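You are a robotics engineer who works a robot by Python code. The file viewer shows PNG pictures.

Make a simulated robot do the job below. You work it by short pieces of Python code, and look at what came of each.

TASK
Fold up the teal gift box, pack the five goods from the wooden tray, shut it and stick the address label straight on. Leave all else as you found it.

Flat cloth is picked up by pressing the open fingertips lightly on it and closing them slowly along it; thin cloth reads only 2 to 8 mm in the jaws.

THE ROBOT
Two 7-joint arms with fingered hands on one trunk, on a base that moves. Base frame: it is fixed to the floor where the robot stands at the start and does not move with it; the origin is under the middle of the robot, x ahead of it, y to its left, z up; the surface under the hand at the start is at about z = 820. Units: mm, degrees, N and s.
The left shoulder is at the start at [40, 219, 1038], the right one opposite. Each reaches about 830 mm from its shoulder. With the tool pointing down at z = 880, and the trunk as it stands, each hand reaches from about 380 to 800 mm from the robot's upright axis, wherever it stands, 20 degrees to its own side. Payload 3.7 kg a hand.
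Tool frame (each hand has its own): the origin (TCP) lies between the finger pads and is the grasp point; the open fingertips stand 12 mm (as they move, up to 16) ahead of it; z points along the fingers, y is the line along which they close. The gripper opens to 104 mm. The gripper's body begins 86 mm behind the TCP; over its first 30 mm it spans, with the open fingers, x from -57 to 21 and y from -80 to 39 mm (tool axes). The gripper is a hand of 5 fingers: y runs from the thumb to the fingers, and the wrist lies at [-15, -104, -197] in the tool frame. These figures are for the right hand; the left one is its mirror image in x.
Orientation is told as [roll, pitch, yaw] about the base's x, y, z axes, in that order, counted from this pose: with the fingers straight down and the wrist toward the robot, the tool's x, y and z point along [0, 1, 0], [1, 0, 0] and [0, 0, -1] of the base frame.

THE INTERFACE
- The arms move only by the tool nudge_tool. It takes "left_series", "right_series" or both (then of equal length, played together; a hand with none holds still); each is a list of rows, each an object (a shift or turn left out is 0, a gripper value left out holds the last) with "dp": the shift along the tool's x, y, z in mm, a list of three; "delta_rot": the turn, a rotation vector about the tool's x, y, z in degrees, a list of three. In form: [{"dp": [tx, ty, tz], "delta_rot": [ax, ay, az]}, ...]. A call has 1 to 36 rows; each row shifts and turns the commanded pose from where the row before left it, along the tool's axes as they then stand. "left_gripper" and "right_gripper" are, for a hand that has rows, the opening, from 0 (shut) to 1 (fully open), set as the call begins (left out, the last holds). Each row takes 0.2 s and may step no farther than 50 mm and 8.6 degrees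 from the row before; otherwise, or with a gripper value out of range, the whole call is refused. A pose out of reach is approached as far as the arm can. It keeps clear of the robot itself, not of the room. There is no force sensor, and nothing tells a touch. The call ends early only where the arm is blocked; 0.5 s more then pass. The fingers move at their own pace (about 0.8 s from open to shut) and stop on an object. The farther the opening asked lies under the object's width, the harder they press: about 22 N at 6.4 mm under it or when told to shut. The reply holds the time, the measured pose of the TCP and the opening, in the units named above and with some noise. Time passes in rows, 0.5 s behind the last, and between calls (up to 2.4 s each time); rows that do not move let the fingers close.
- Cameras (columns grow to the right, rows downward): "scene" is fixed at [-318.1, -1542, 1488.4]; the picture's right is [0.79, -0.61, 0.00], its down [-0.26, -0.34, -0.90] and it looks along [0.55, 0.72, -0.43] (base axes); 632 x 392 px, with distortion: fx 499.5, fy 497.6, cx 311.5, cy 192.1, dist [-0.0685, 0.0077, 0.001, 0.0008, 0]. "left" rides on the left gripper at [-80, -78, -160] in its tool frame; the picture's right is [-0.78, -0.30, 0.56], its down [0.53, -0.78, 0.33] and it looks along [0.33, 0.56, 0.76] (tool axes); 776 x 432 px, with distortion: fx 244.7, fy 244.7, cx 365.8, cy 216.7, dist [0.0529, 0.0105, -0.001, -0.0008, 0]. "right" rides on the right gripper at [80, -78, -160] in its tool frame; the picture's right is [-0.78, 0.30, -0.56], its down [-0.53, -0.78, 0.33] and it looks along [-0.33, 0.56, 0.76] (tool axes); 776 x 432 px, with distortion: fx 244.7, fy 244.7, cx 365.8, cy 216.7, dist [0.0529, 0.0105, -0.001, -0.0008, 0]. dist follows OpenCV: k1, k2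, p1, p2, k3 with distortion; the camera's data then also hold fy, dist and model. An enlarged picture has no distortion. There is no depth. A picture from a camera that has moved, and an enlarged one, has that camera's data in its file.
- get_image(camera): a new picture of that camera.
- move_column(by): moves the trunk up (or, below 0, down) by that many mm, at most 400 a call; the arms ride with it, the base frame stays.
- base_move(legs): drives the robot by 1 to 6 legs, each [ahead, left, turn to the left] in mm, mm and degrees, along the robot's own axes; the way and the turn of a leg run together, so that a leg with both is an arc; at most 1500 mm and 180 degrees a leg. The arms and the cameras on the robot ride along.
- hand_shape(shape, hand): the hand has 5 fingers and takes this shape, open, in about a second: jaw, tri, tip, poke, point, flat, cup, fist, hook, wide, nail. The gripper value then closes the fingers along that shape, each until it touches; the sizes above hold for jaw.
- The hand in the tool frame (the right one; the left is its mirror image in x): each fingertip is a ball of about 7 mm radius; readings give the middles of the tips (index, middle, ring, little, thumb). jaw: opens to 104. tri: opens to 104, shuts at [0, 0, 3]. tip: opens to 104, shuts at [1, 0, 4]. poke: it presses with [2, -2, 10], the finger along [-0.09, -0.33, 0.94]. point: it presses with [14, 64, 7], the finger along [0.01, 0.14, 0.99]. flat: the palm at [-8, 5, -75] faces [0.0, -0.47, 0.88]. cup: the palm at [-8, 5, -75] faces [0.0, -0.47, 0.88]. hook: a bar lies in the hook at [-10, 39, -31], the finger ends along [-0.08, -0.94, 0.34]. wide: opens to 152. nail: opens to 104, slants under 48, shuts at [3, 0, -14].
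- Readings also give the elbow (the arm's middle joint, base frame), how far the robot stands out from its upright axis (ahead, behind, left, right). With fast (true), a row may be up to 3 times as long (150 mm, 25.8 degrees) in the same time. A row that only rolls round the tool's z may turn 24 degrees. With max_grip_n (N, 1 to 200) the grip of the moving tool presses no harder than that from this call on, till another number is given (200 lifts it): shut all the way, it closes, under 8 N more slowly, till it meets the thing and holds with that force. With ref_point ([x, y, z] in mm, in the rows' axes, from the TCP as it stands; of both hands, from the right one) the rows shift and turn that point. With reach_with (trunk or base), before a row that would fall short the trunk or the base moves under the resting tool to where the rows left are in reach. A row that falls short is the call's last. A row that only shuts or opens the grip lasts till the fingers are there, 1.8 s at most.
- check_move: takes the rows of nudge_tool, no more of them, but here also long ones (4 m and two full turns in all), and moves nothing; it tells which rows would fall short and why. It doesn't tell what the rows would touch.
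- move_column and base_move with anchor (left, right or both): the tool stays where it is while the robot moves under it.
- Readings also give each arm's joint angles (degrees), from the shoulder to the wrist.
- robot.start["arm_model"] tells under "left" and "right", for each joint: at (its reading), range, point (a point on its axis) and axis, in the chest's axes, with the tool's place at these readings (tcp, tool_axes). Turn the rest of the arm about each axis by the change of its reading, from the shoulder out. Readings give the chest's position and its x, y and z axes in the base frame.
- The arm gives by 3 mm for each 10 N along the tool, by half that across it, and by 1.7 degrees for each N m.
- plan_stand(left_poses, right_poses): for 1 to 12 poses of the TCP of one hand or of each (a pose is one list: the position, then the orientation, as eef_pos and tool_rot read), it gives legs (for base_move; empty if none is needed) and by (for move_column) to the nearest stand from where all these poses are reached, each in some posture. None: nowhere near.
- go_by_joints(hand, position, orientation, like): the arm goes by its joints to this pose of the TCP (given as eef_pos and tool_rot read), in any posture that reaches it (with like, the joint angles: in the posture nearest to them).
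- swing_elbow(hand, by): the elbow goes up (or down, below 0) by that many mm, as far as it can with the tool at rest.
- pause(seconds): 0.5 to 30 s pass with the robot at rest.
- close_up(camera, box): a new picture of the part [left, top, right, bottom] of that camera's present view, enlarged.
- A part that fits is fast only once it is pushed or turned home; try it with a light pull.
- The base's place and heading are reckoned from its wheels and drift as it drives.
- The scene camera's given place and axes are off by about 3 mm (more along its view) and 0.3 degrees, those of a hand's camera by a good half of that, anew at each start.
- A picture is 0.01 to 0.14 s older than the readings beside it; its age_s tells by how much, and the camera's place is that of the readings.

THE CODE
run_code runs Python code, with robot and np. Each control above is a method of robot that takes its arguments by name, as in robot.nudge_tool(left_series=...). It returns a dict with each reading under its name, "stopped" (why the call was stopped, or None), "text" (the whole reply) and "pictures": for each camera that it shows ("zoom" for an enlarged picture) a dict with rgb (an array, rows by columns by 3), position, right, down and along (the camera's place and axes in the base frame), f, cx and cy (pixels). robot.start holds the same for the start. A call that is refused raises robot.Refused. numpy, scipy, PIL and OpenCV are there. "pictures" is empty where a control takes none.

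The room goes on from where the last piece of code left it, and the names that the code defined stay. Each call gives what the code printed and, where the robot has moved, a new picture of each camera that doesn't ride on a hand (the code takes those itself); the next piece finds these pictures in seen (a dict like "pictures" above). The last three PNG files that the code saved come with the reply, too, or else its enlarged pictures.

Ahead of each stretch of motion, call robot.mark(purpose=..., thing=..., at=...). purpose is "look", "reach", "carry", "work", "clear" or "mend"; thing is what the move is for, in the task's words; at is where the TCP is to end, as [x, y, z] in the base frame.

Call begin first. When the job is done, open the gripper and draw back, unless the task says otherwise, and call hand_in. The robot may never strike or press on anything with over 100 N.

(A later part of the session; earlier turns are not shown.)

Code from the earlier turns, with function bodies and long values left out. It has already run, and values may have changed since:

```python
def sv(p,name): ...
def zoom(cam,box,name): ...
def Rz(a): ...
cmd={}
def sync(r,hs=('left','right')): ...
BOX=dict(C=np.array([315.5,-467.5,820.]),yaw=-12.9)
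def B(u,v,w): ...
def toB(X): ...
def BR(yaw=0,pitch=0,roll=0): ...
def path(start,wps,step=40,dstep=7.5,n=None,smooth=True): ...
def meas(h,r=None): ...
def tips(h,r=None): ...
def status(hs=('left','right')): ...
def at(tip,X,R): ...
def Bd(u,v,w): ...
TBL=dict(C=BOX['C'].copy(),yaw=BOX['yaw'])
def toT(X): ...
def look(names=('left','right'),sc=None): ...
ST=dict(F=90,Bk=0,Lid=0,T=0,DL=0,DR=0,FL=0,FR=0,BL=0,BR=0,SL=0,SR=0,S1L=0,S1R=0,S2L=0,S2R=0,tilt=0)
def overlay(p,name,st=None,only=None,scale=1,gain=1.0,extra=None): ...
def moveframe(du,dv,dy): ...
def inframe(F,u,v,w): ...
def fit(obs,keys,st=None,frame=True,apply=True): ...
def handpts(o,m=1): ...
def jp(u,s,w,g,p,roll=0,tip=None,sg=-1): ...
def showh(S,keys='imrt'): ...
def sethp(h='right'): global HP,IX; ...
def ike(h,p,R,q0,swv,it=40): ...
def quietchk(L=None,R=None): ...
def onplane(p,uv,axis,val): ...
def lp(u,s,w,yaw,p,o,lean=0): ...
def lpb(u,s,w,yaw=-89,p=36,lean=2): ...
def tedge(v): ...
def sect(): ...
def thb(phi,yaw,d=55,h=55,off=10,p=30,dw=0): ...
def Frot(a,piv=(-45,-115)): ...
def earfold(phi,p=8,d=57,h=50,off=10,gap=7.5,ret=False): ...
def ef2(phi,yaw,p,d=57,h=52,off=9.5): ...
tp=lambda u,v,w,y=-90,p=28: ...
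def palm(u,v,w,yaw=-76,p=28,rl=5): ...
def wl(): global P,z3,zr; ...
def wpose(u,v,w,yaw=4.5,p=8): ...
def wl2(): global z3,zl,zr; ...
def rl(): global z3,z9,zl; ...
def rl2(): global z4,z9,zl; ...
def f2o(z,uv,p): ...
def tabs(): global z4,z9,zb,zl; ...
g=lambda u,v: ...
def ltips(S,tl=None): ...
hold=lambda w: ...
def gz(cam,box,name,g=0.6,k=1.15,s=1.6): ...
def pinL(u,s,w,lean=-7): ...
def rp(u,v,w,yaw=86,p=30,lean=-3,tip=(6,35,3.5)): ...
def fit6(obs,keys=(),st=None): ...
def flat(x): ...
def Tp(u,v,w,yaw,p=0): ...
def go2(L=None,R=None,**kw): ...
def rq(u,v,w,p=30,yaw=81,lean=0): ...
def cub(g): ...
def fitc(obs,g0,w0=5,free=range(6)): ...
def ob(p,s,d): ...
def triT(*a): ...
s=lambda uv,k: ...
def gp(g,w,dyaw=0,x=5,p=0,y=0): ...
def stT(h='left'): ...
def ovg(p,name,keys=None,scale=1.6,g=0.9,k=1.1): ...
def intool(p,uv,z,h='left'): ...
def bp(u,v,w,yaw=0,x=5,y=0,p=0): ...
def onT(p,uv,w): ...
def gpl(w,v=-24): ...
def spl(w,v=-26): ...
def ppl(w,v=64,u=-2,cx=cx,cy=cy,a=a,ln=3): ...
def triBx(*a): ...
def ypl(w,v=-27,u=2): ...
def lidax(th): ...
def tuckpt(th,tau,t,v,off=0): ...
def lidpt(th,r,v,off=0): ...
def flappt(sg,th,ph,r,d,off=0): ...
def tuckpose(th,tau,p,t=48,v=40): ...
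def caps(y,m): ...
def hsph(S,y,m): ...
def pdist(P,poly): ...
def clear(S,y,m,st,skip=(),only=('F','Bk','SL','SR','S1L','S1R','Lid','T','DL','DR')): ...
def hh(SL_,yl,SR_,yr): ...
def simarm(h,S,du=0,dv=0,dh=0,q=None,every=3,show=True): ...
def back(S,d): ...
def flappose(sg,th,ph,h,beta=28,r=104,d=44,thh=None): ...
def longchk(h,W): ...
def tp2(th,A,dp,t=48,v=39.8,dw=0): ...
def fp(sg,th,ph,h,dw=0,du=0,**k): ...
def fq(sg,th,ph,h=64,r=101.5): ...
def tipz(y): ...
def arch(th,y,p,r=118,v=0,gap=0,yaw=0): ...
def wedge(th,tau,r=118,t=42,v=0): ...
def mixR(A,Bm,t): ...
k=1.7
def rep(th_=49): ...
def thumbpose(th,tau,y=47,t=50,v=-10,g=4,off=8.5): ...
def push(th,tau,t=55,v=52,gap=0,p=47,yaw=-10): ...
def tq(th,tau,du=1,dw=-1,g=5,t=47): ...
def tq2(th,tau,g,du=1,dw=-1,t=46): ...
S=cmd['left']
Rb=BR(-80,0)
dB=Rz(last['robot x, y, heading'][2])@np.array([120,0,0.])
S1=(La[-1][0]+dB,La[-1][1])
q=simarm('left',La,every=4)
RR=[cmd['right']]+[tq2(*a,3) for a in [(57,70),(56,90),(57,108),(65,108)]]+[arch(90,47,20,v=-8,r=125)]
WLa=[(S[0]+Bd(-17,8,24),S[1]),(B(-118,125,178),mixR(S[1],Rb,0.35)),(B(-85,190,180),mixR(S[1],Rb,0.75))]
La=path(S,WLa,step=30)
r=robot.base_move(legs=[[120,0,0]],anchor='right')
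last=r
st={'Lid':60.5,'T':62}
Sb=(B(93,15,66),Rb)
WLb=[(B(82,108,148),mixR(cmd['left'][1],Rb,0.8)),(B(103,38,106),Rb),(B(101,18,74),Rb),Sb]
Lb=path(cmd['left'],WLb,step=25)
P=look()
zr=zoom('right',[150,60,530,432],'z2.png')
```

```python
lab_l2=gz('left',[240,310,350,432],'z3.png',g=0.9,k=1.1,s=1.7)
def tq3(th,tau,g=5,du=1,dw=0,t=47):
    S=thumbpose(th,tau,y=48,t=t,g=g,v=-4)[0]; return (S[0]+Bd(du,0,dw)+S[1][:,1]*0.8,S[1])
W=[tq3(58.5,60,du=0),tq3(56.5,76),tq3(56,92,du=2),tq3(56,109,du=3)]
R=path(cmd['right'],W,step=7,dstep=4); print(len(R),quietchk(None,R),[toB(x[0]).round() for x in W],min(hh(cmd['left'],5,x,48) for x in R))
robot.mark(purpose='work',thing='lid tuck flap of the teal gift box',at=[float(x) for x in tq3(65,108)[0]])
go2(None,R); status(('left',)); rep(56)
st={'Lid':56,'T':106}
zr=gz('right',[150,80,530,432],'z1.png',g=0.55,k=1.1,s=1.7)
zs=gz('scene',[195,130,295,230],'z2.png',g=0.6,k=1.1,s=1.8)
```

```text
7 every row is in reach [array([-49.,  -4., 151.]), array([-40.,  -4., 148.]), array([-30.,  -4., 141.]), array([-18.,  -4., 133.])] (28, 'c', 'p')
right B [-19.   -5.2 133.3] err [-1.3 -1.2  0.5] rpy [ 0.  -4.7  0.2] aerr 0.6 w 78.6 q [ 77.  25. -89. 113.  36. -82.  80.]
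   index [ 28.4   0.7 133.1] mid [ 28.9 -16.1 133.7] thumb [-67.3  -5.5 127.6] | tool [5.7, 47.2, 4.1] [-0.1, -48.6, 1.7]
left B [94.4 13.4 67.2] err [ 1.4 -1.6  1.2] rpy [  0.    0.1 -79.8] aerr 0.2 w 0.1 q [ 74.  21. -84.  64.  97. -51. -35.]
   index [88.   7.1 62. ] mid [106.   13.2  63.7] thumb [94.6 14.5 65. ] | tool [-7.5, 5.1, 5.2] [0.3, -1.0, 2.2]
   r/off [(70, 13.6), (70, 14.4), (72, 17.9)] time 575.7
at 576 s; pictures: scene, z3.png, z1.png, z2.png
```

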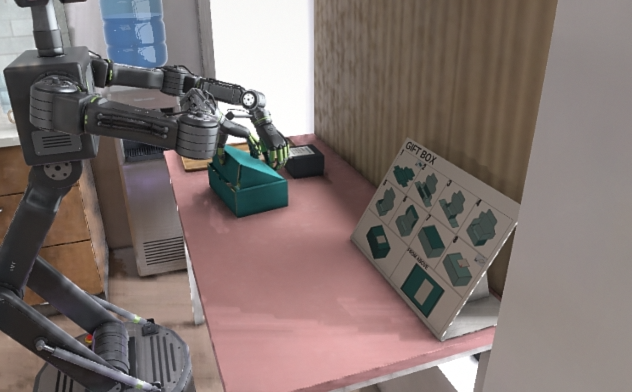

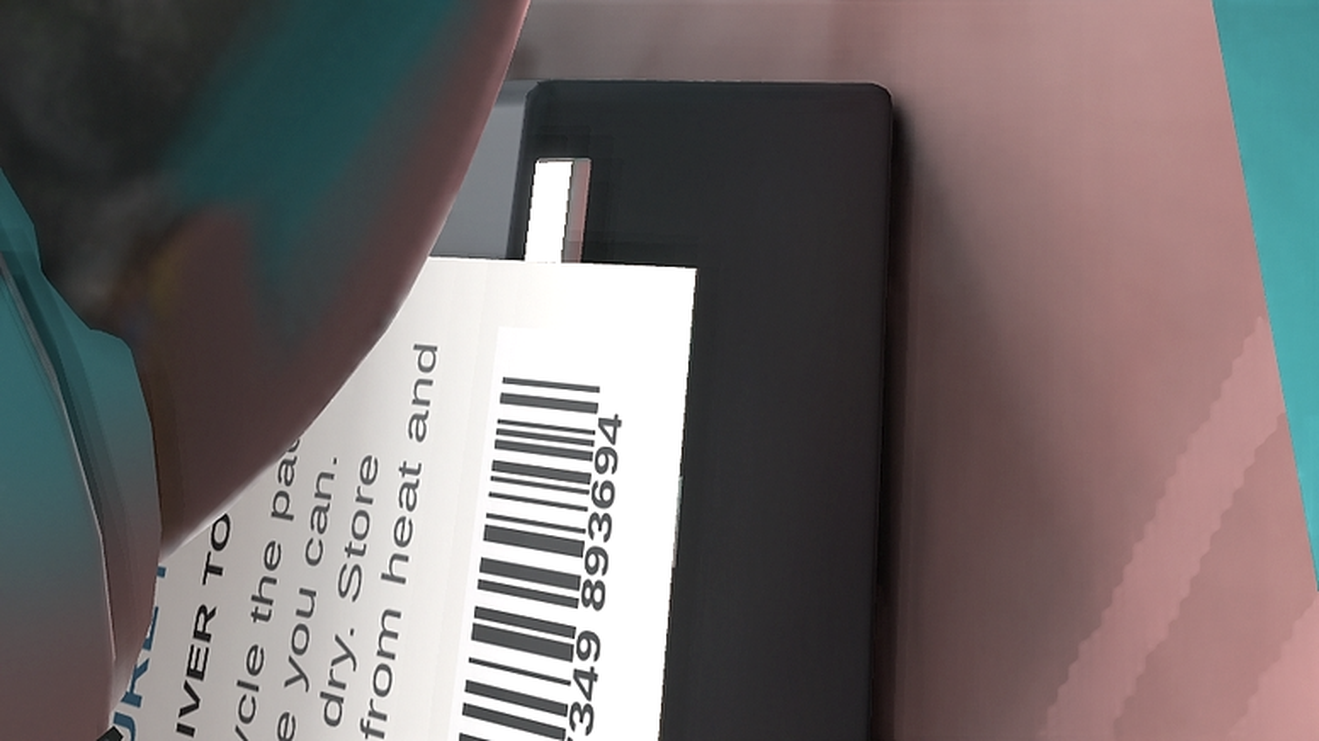

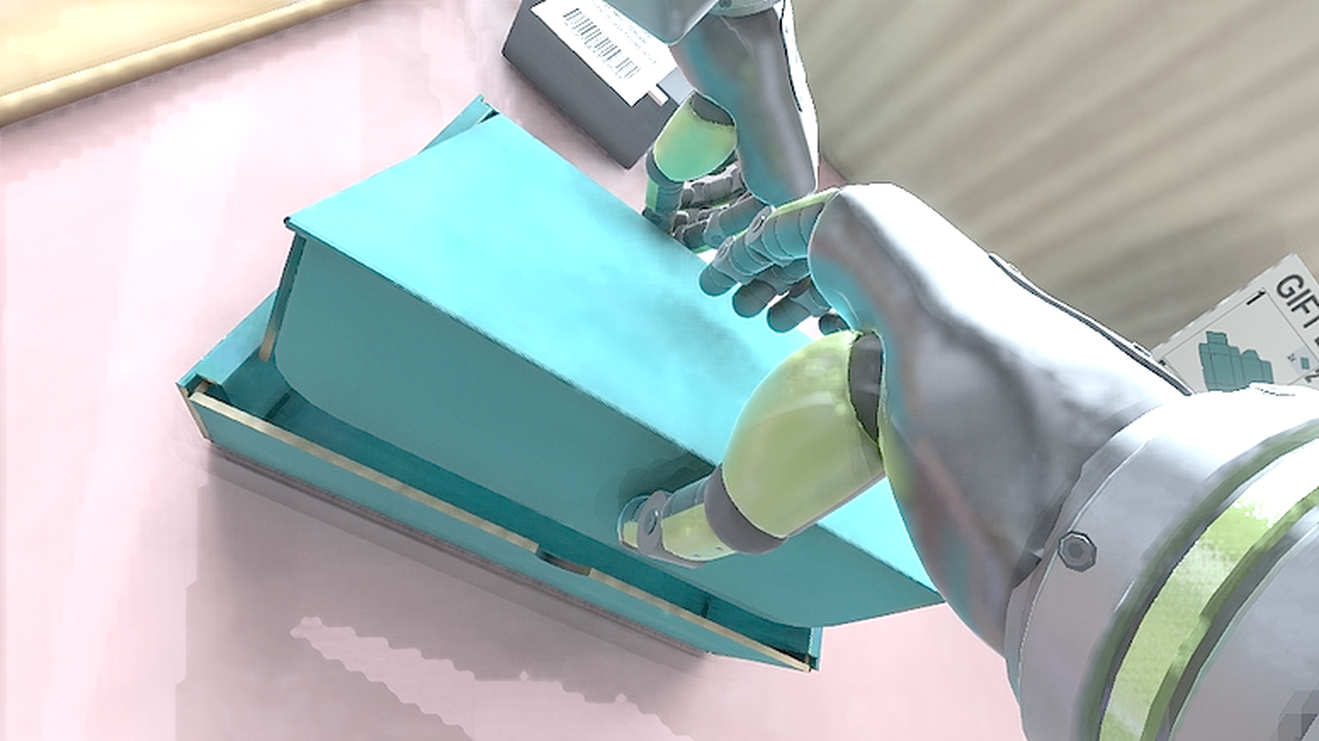

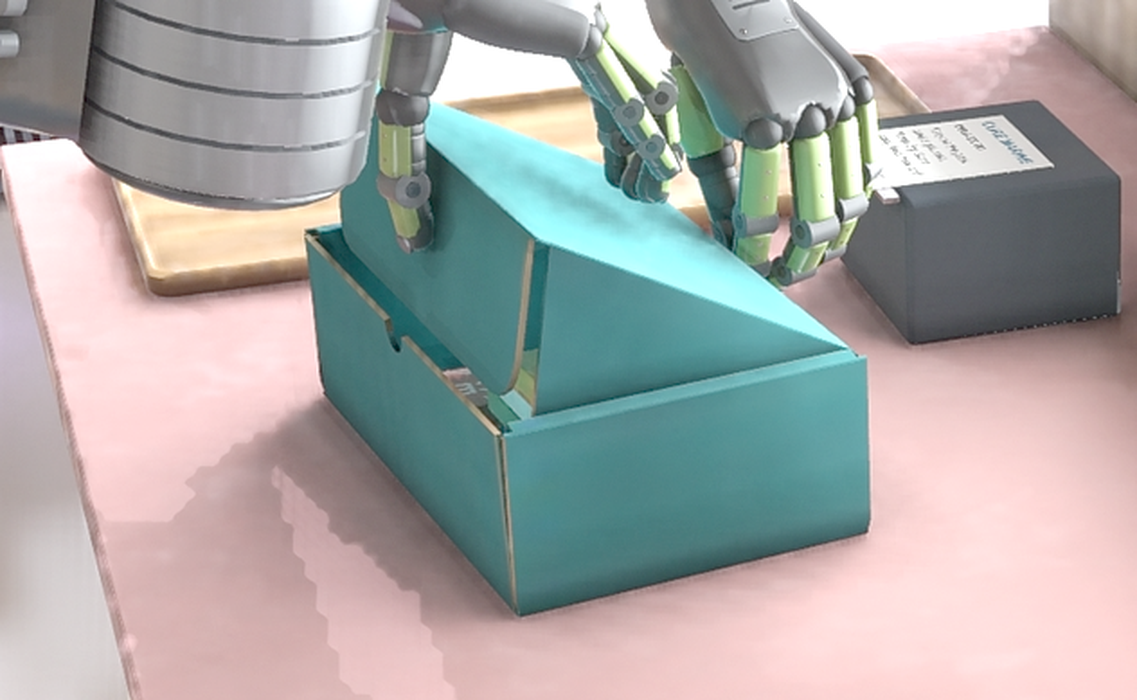

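```python
oR=[(zr,s((303,236),k),'T',7),(zr,s((274,355),k),'T',6),(zr,s((330,415),k),'T',4),(zr,s((500,114),k),'Lid',3),(zr,s((481,98),k),'SL',2),(zr,s((180,385),k),'SL',1),(zr,s((808,667),k),'F',1),(zr,s((539,548),k),'F',4),(zr,s((590,572),k),'F',2),(zr,s((207,438),k),'SL',0),(zr,s((265,360),k),'DL',5)]
x=fit(oR,['Lid','T'],st={'Lid':58,'T':105},apply=False)
th_,ta_=x[3],x[4]; print(tuckpt(th_,ta_,75,0), tips('right')[4]-[x[0],x[1],0]-lidpt(th_,154,0))
```

```text
frame [ 4.6  0.7 -0.9] {'Lid': np.float64(62.3), 'T': np.float64(107.2)} res mm [-0.5  0.1 -1.6 -1.5 -1.4 -1.2 -0.8  0.6  1.1 -0.1  0.8  0.9 -0.3  0.2 -1.  -0.7 -0.4 -0.9  0.8  2.3  2.5  1. ]
[-71.    0.   80.3] [-14.5  -6.1 -26.4]
at 576 s; pictures: none, as the robot has not moved
```

```python
moveframe(4,0.5,-0.8); ST.update({'Lid':62.2,'T':107})
S=cmd['right']; d=tuckpt(71,104,29,0,8.5)-tuckpt(62.2,107,29,0,8.5); print(d)
W=[(S[0]+Bd(*(0.5*d+[0.5,0,0])),S[1]),(S[0]+Bd(*d),S[1])]
R=path(S,W,step=7); robot.mark(purpose='work',thing='lid of the teal gift box',at=[float(x) for x in B(-55,-4,92)])
go2(None,R); rep(71)
zr=gz('right',[150,80,530,432],'z1.png',g=0.55,k=1.1,s=1.7)
zs=gz('scene',[195,130,295,230],'z2.png',g=0.6,k=1.1,s=1.8)
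```

```text
[ -6.6   0.  -22.9]
right B [-28.   -5.2 112.7] err [ 0.3 -0.4  2.8] rpy [ 0.2 -5.5  1. ] aerr 0.4 w 82.3 q [ 75.  26. -92. 114.  32. -80.  82.]
   index [ 19.8   2.1 113.3] mid [ 19.9 -15.8 114.4] thumb [-74.2  -6.5 104.2] | tool [6.5, 47.8, 4.0] [-0.5, -46.8, 4.0]
   r/off [(66, 9.9), (66, 10.9), (67, 14.2)] time 577.0
at 577 s; pictures: scene, z1.png, z2.png
```

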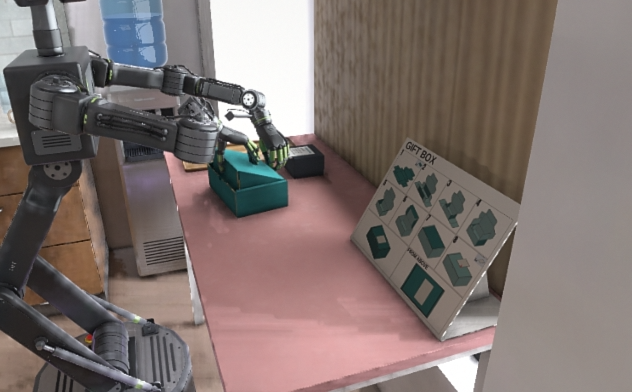

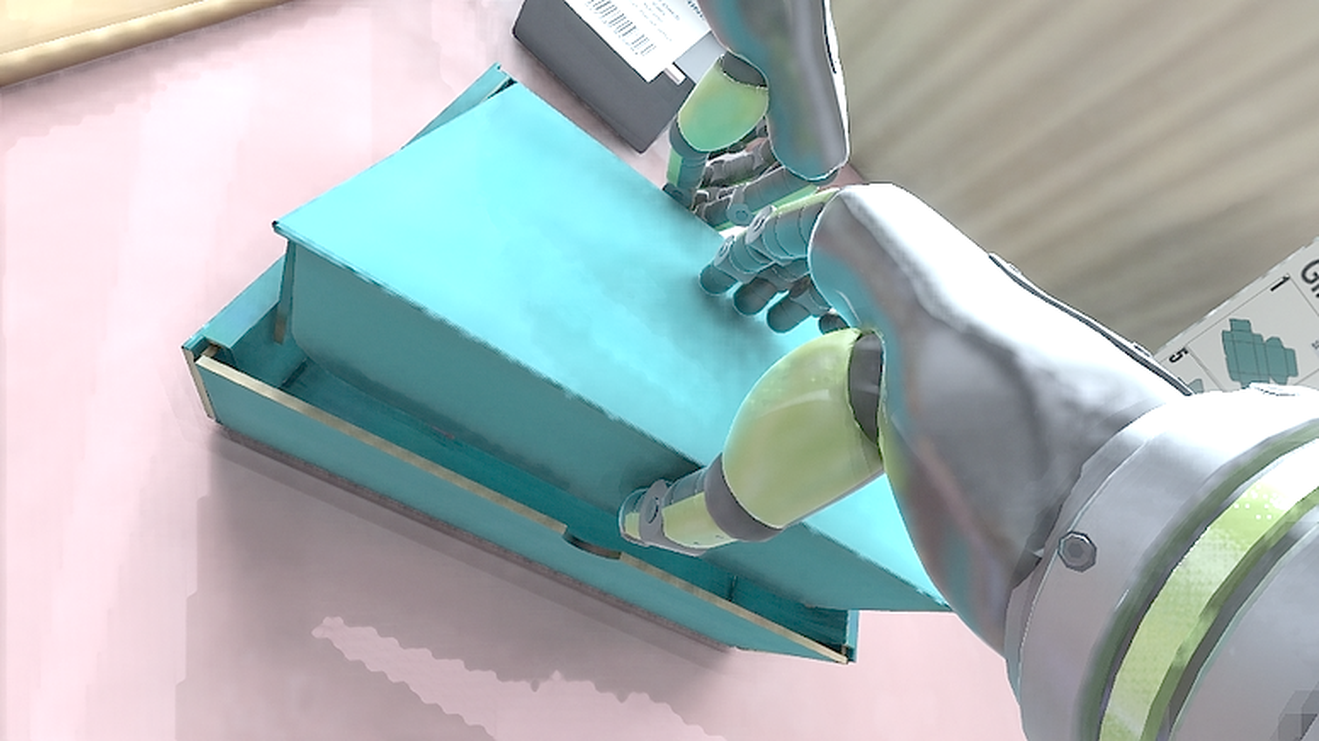

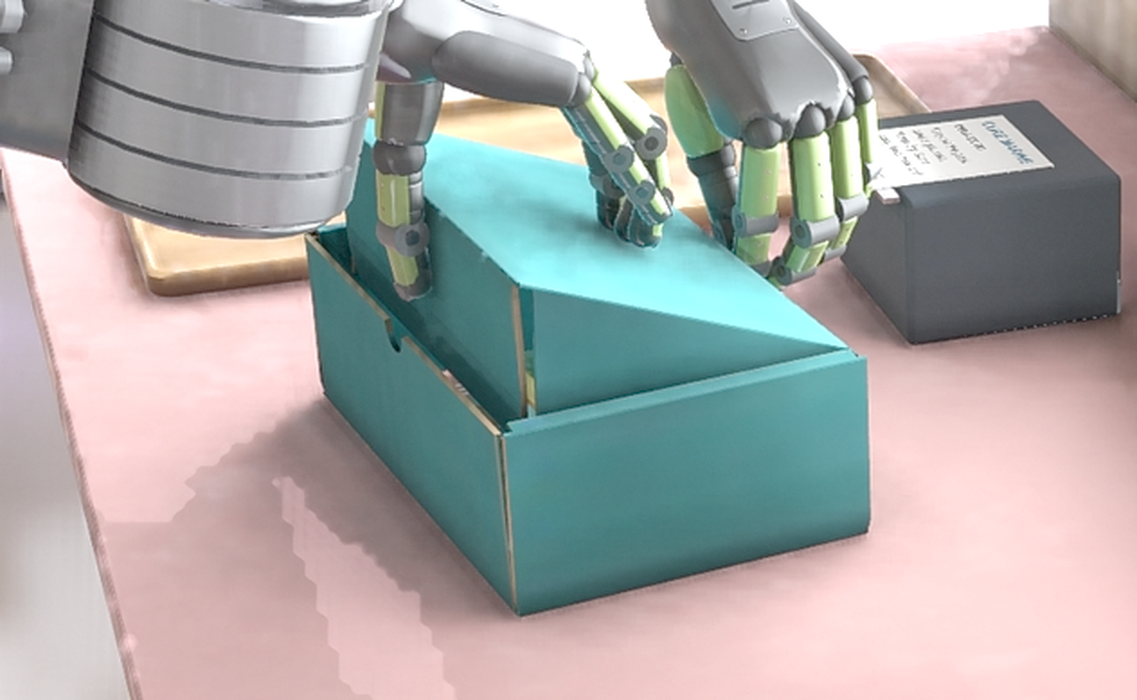

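```python
W=[arch(70,47.5,4,v=-2,r=88,gap=3.5),arch(72,47.5,3,v=0,r=112,gap=2),arch(80,47.5,3,v=0,r=126,gap=1),arch(90.5,47.5,3,v=0,r=130,gap=0)]
R=path(cmd['right'],W,step=10); print(len(R),quietchk(None,R))
go2(None,R); rep(90)
zr=gz('right',[150,60,600,432],'z1.png',g=0.6,k=1.05,s=1.7)
zs=gz('scene',[195,130,295,230],'z2.png',g=0.6,k=1.1,s=1.8)
P=look(('left',))
```

```text
10 every row is in reach
right B [-99.   -0.9  93.1] err [-0.3 -0.9  2.2] rpy [ 0.  -3.4  0.1] aerr 0.4 w 79.2 q [ 71.  26. -94. 125.  28. -89.  90.]
   index [-51.    5.7  91.9] mid [-52.7 -11.5  92.3] thumb [-146.6   -1.2   86.8] | tool [6.5, 47.8, 4.0] [-0.2, -47.9, 3.5]
   r/off [(130, 9.4), (132, 9.8), (130, 14.0)] time 579.6
at 580 s; pictures: scene, z1.png, z2.png, left.png
```

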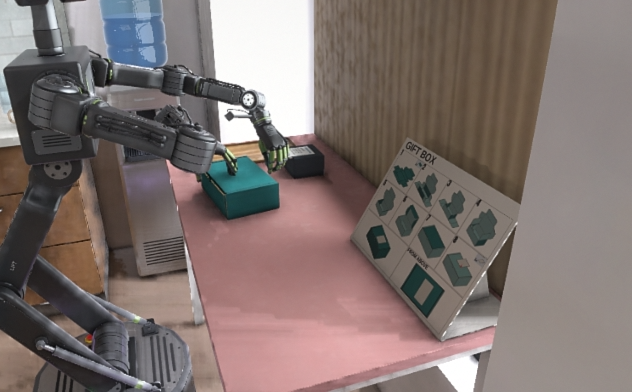

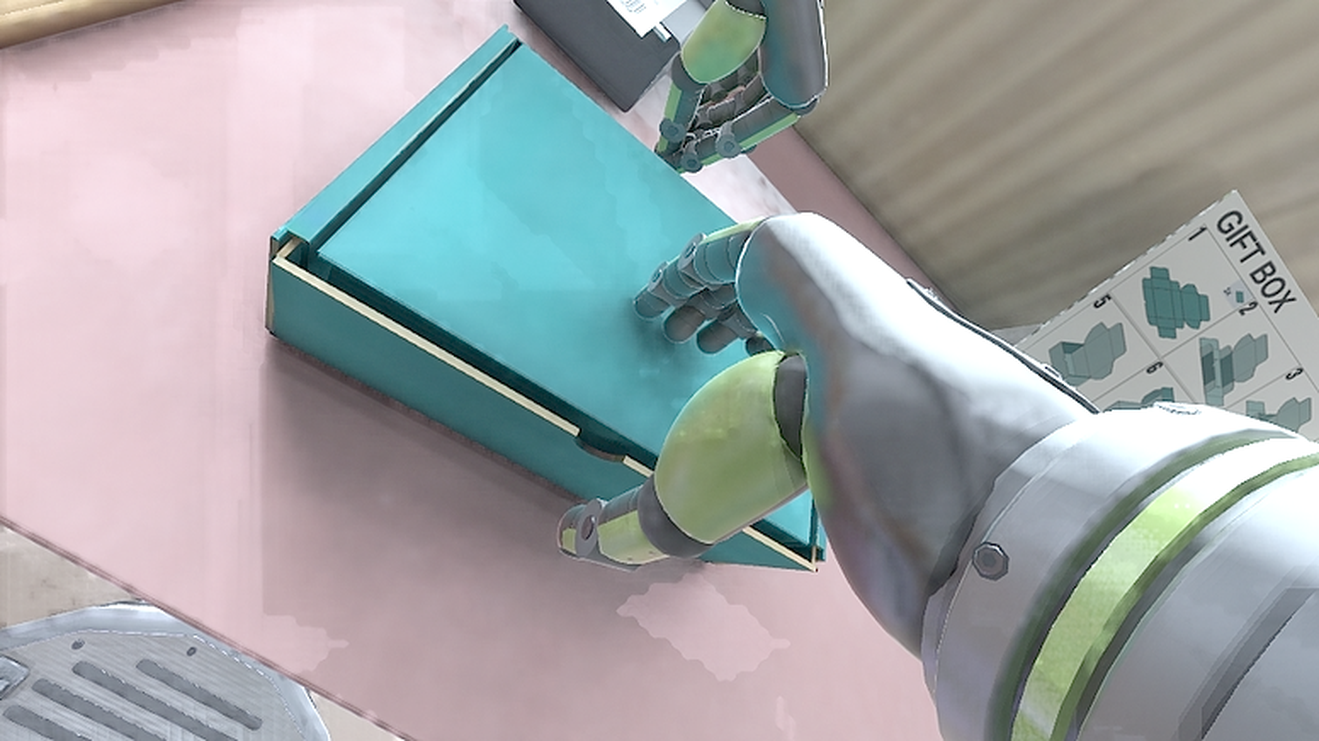

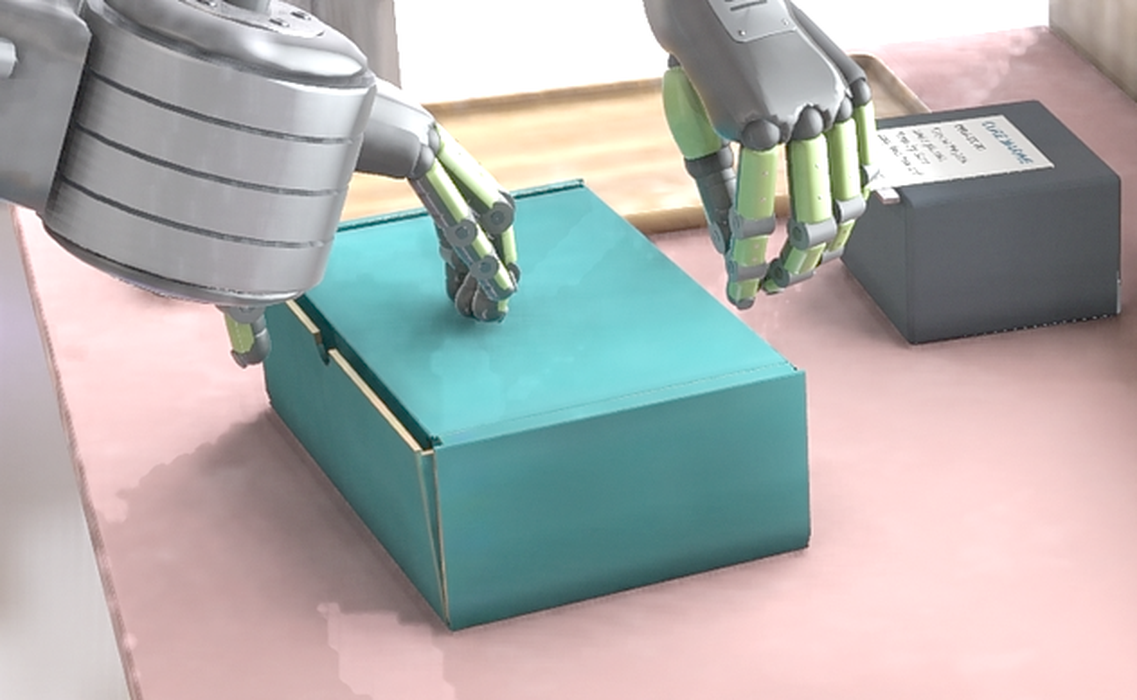

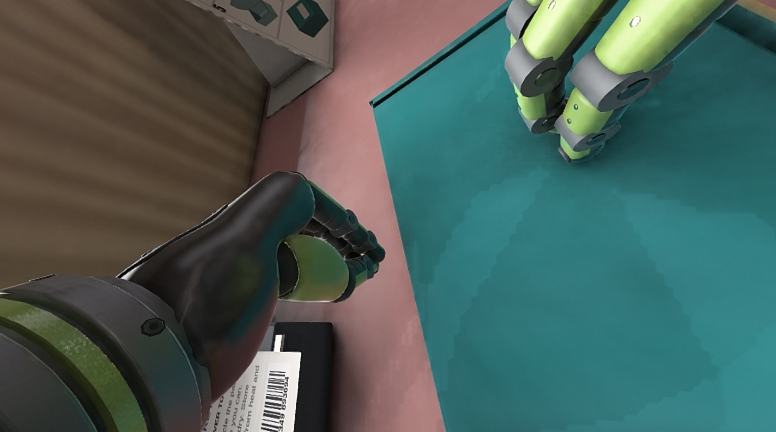

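```python
oR=[(zr,s((318,257),k),'Lid',2),(zr,s((523,45),k),'Lid',3),(zr,s((504,27),k),'SL',2),(zr,s((272,239),k),'SL',1),(zr,s((267,328),k),'SL',0),(zr,s((282,259),k),'F',5),(zr,s((578,430),k),'F',4),(zr,s((625,459),k),'F',2),(zr,s((815,566),k),'F',1),(zr,s((809,540),k),'Lid',1),(zr,s((825,559),k),'SR',1)]
x=fit(oR,['Lid','F'],st={'Lid':90,'F':85,'T':90},apply=False); fit6(oR,['Lid','F'],st={'Lid':90,'F':85,'T':90})
z1=gz('right',[225,150,345,260],'z1.png',g=0.6,k=1.05,s=1.7)
z2=gz('scene',[205,170,265,222],'z2.png',g=0.6,k=1.1,s=1.8)
```

```text
frame [-26.7   1.   -0.4] {'Lid': np.float64(89.7), 'F': np.float64(85.3)} res mm [ 0.5 -2.  -0.8 -0.5  1.7 -0.2  1.5  1.4  0.6  3.5 -2.1 -0.9  0.3  0.1  0.2 -0.9  0.7  0.2 -1.2 -0.3 -2.2  0.3]
6dof [-26.7   0.9   0.5  -0.2  -0.   -0.5  89.9  85.2] res [ 0.3 -2.  -0.8 -0.6  1.7 -0.3  1.3  1.1  0.7  3.5 -2.4 -1.1  0.3 -0.1  0.2 -0.9  1.4  0.3 -1.2 -0.2 -1.6  0.3]
at 580 s; pictures: z1.png, z2.png
```

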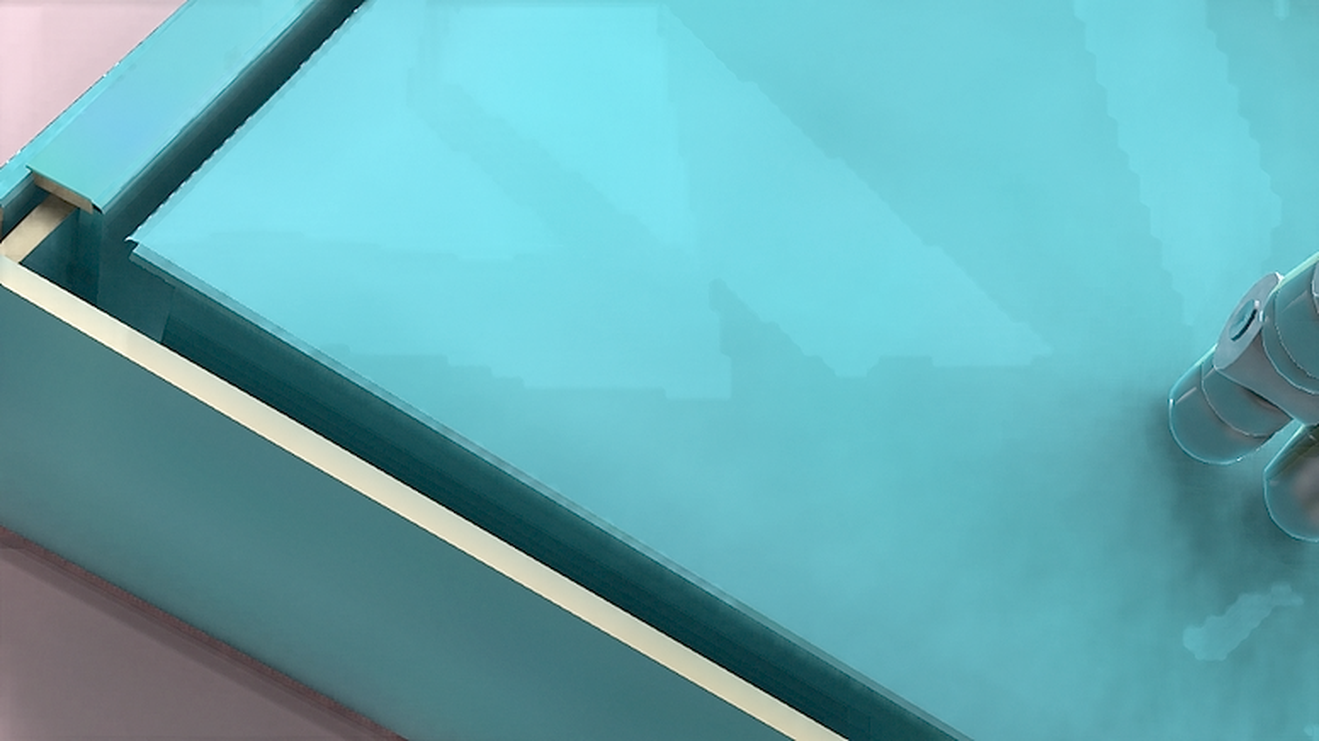

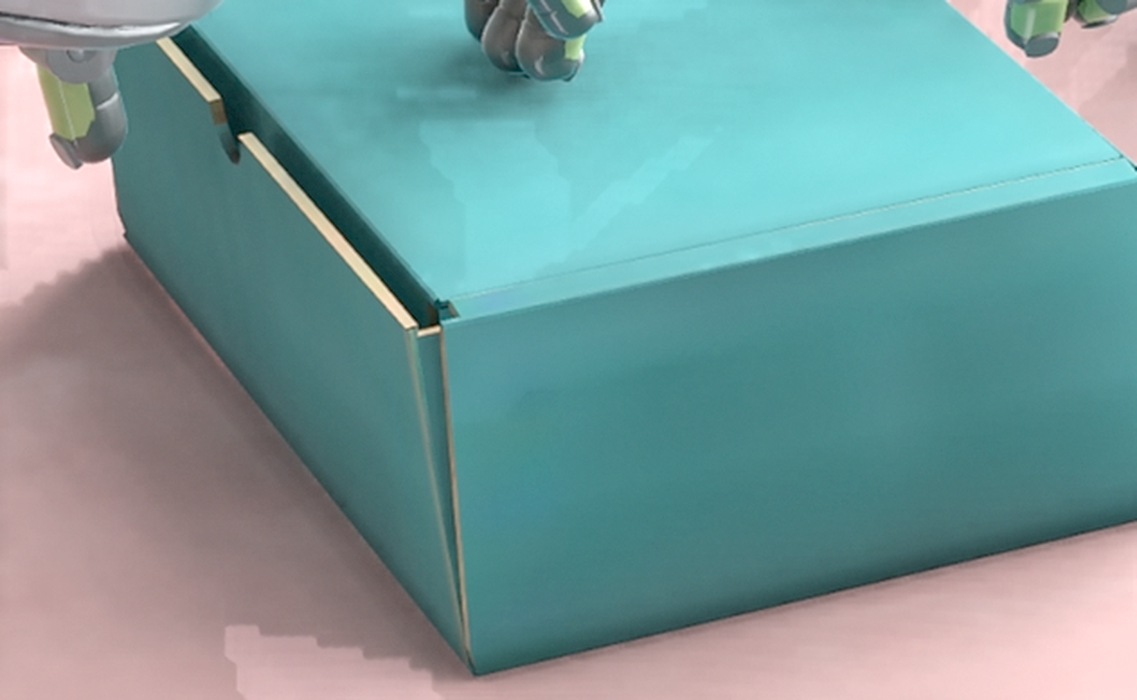

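```python
moveframe(-26.7,1,-0.4); ST.update({'Lid':90,'F':85.3,'T':90})
def thp(u,w,p,v=4): return at(np.array([0,-48,3.3]),B(u,v,w),BR(0,-p))
S=cmd['right']
WR=[(S[0]+Bd(0,0,-4),S[1])]
R=[WR[0],WR[0]]+path(WR[0],[thp(-116,84,9),thp(-104,67,20),thp(-95,65,20)],step=10,dstep=5)
Lb=(B(92,15,64),BR(-80,0)); L=path(cmd['left'],[Lb],n=len(R))
print(len(R),quietchk(L,R),[clear(x,48,1,{})[0] for x in R],hh(Lb,5,thp(-82,65,20),48))
robot.mark(purpose='work',thing='front wall and lid of the teal gift box',at=[float(x) for x in thp(-82,65,20)[0]])
go2(L,R)
z2=gz('scene',[195,140,295,225],'z2.png',g=0.6,k=1.1,s=1.8)
zr=gz('right',[150,60,600,432],'z1.png',g=0.6,k=1.05,s=1.7)
```

```text
7 every row is in reach [(-6, 'Lid', 'f'), (-6, 'Lid', 'f'), (5, 'Lid', 'f'), (8, 'Lid', 'f'), (8, 'Lid', 'f'), (8, 'Lid', 'f'), (2, 'F', 't')] (50, 'c', 'p')
left B [91.  13.5 64.5] err [-1.  -1.5  0.5] rpy [ -0.2   0.  -79.9] aerr 0.2 w 0.1 q [ 74.  24. -87.  71.  96. -48. -31.]
   index [83.7  7.3 60. ] mid [102.5  13.2  61. ] thumb [91.1 14.5 62.3] | tool [-8.3, 4.8, 4.5] [0.3, -1.0, 2.2]
right B [-51.4   4.3  84.8] err [-0.4  0.3  0.3] rpy [ -0.1 -19.9   0. ] aerr 0.1 w 80.2 q [  68.   24. -103.  125.    4.  -91.   97.]
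   index [-5.1 10.8 97.3] mid [-5.3 -6.4 96.7] thumb [-96.8   4.5  66.1] | tool [6.5, 47.8, 4.0] [0.2, -49.0, 2.1]
at 582 s; pictures: scene, z2.png, z1.png
```

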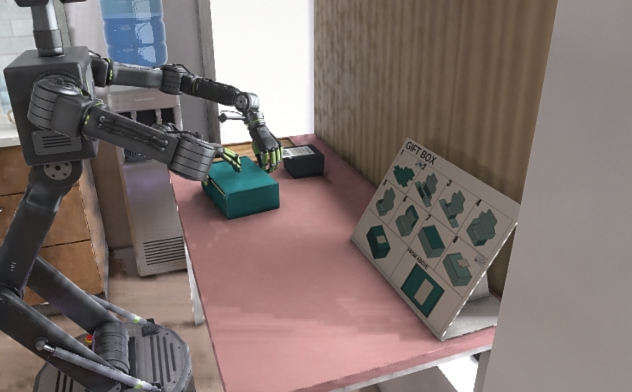

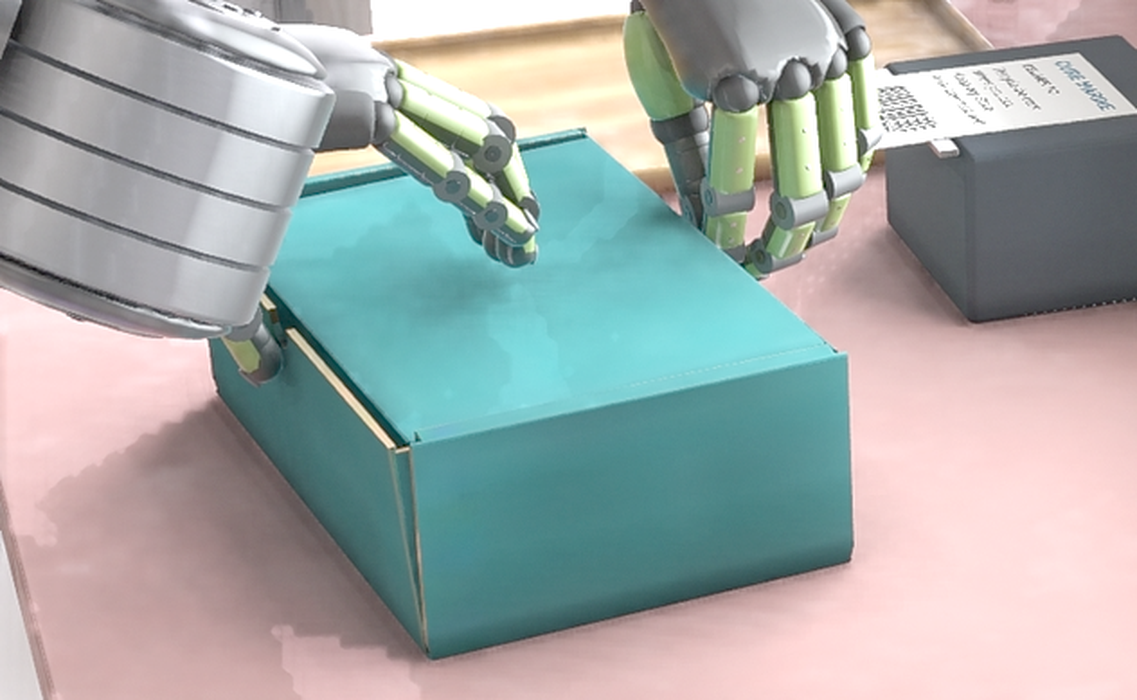

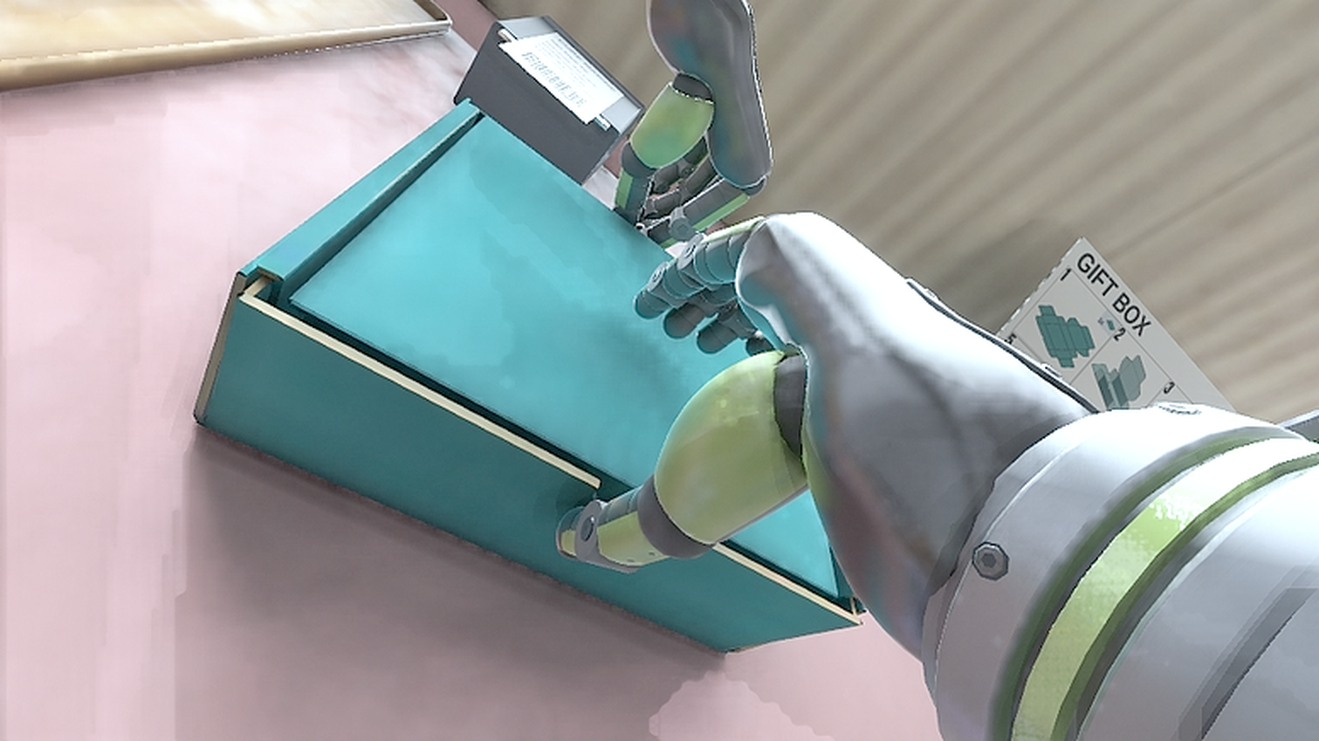

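```python
R=path(cmd['right'],[thp(-80,65,20)],step=5)
go2(None,R); status(('left',))
z2=gz('scene',[205,170,265,222],'z2.png',g=0.6,k=1.1,s=1.8)
zr=gz('right',[150,60,600,432],'z1.png',g=0.6,k=1.05,s=1.7)
```

```text
right B [-37.4   5.2  85.5] err [-1.4  1.2  1. ] rpy [ -0.1 -19.5   0. ] aerr 0.5 w 81.5 q [  68.   24. -102.  122.    5.  -89.   96.]
   index [ 9.  11.7 97.7] mid [ 8.8 -5.5 97.1] thumb [-86.4   5.1  65.6] | tool [6.5, 47.8, 4.0] [-0.1, -52.8, 2.4]
left B [93.2 14.5 63.2] err [ 1.2 -0.5 -0.8] rpy [ -0.2   0.  -79.8] aerr 0.3 w 0.1 q [ 74.  24. -87.  70.  96. -48. -31.]
   index [86.8  8.3 58.4] mid [104.7  14.3  59.7] thumb [93.9 15.4 61.8] | tool [-7.4, 5.0, 4.8] [0.8, -0.7, 1.4]
at 583 s; pictures: scene, z2.png, z1.png
```

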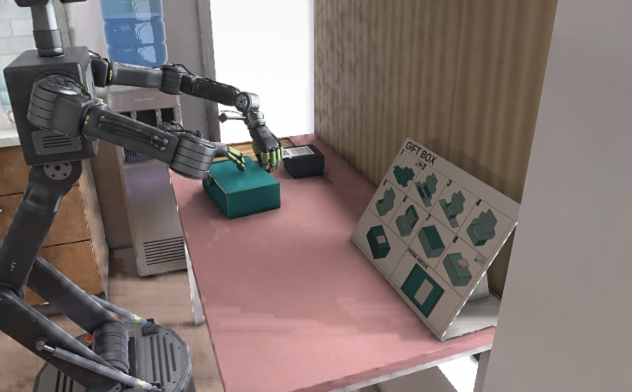

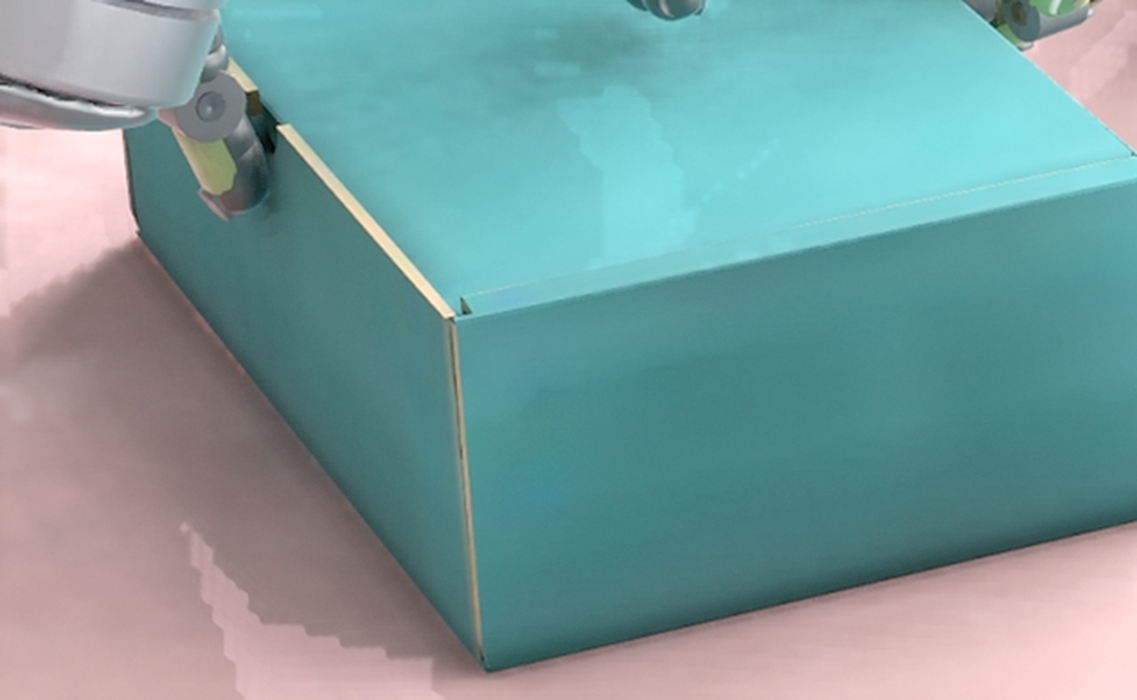

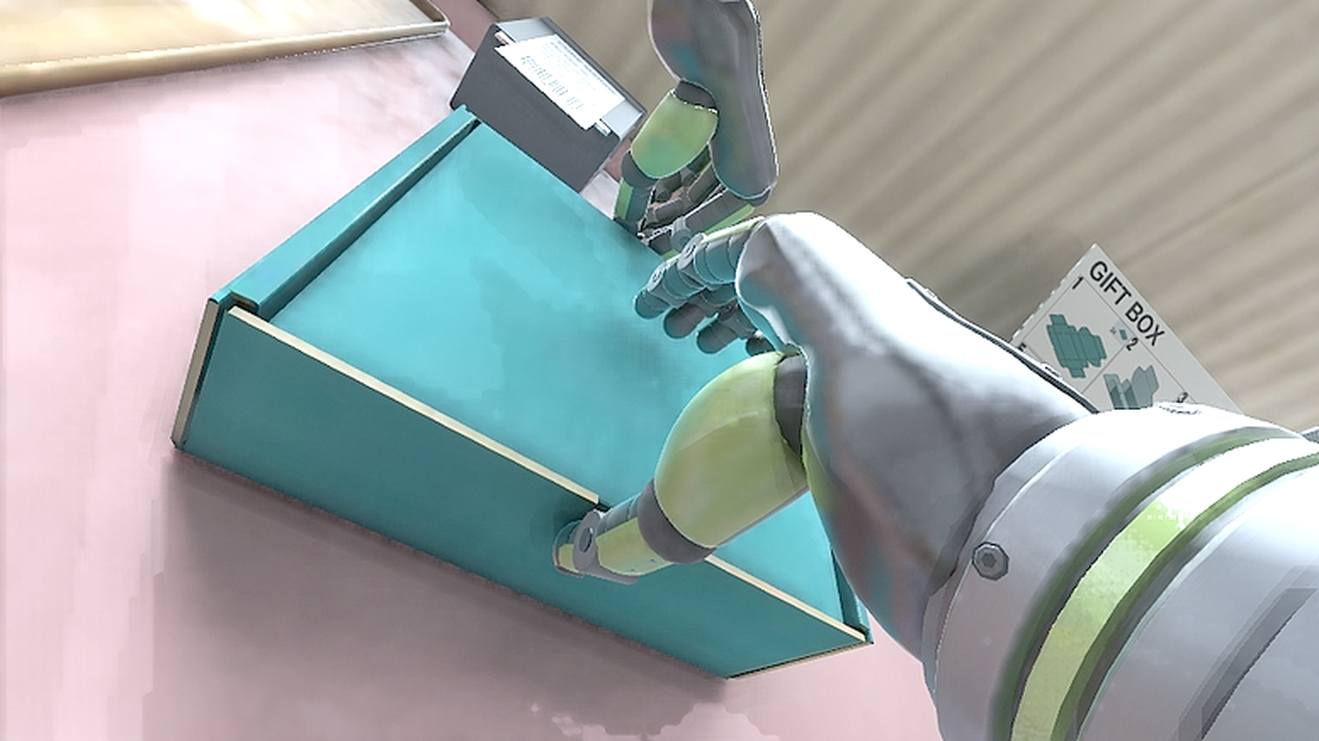

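```python
import cv2
src=np.float32([(425,387),(773,133),(893,391),(553,640)]); dst=np.float32([(81,127.5),(81,-127.5),(-81,-127.5),(-81,127.5)])
H_=cv2.getPerspectiveTransform(src,dst); c=cv2.perspectiveTransform(np.float32([[(594,316),(698,240),(783,421),(682,495)]]),H_)[0]; print(c.round(1),c.mean(0))
lab_r2=gz('right',[325,55,395,125],'z1.png',g=1.0,k=1.0,s=1.7)
pl=robot.get_image(camera='left')['pictures']['left']; sv(pl,'left.png')
z2=gz('scene',[272,138,328,182],'z2.png',g=0.8,k=1.1,s=1.8)
```

```text
[[ 57.   17.6]
 [ 57.  -58.9]
 [-56.9 -58.3]
 [-56.9  17.3]] [  0.  -20.6]
at 583 s; pictures: z1.png, left.png, z2.png
```

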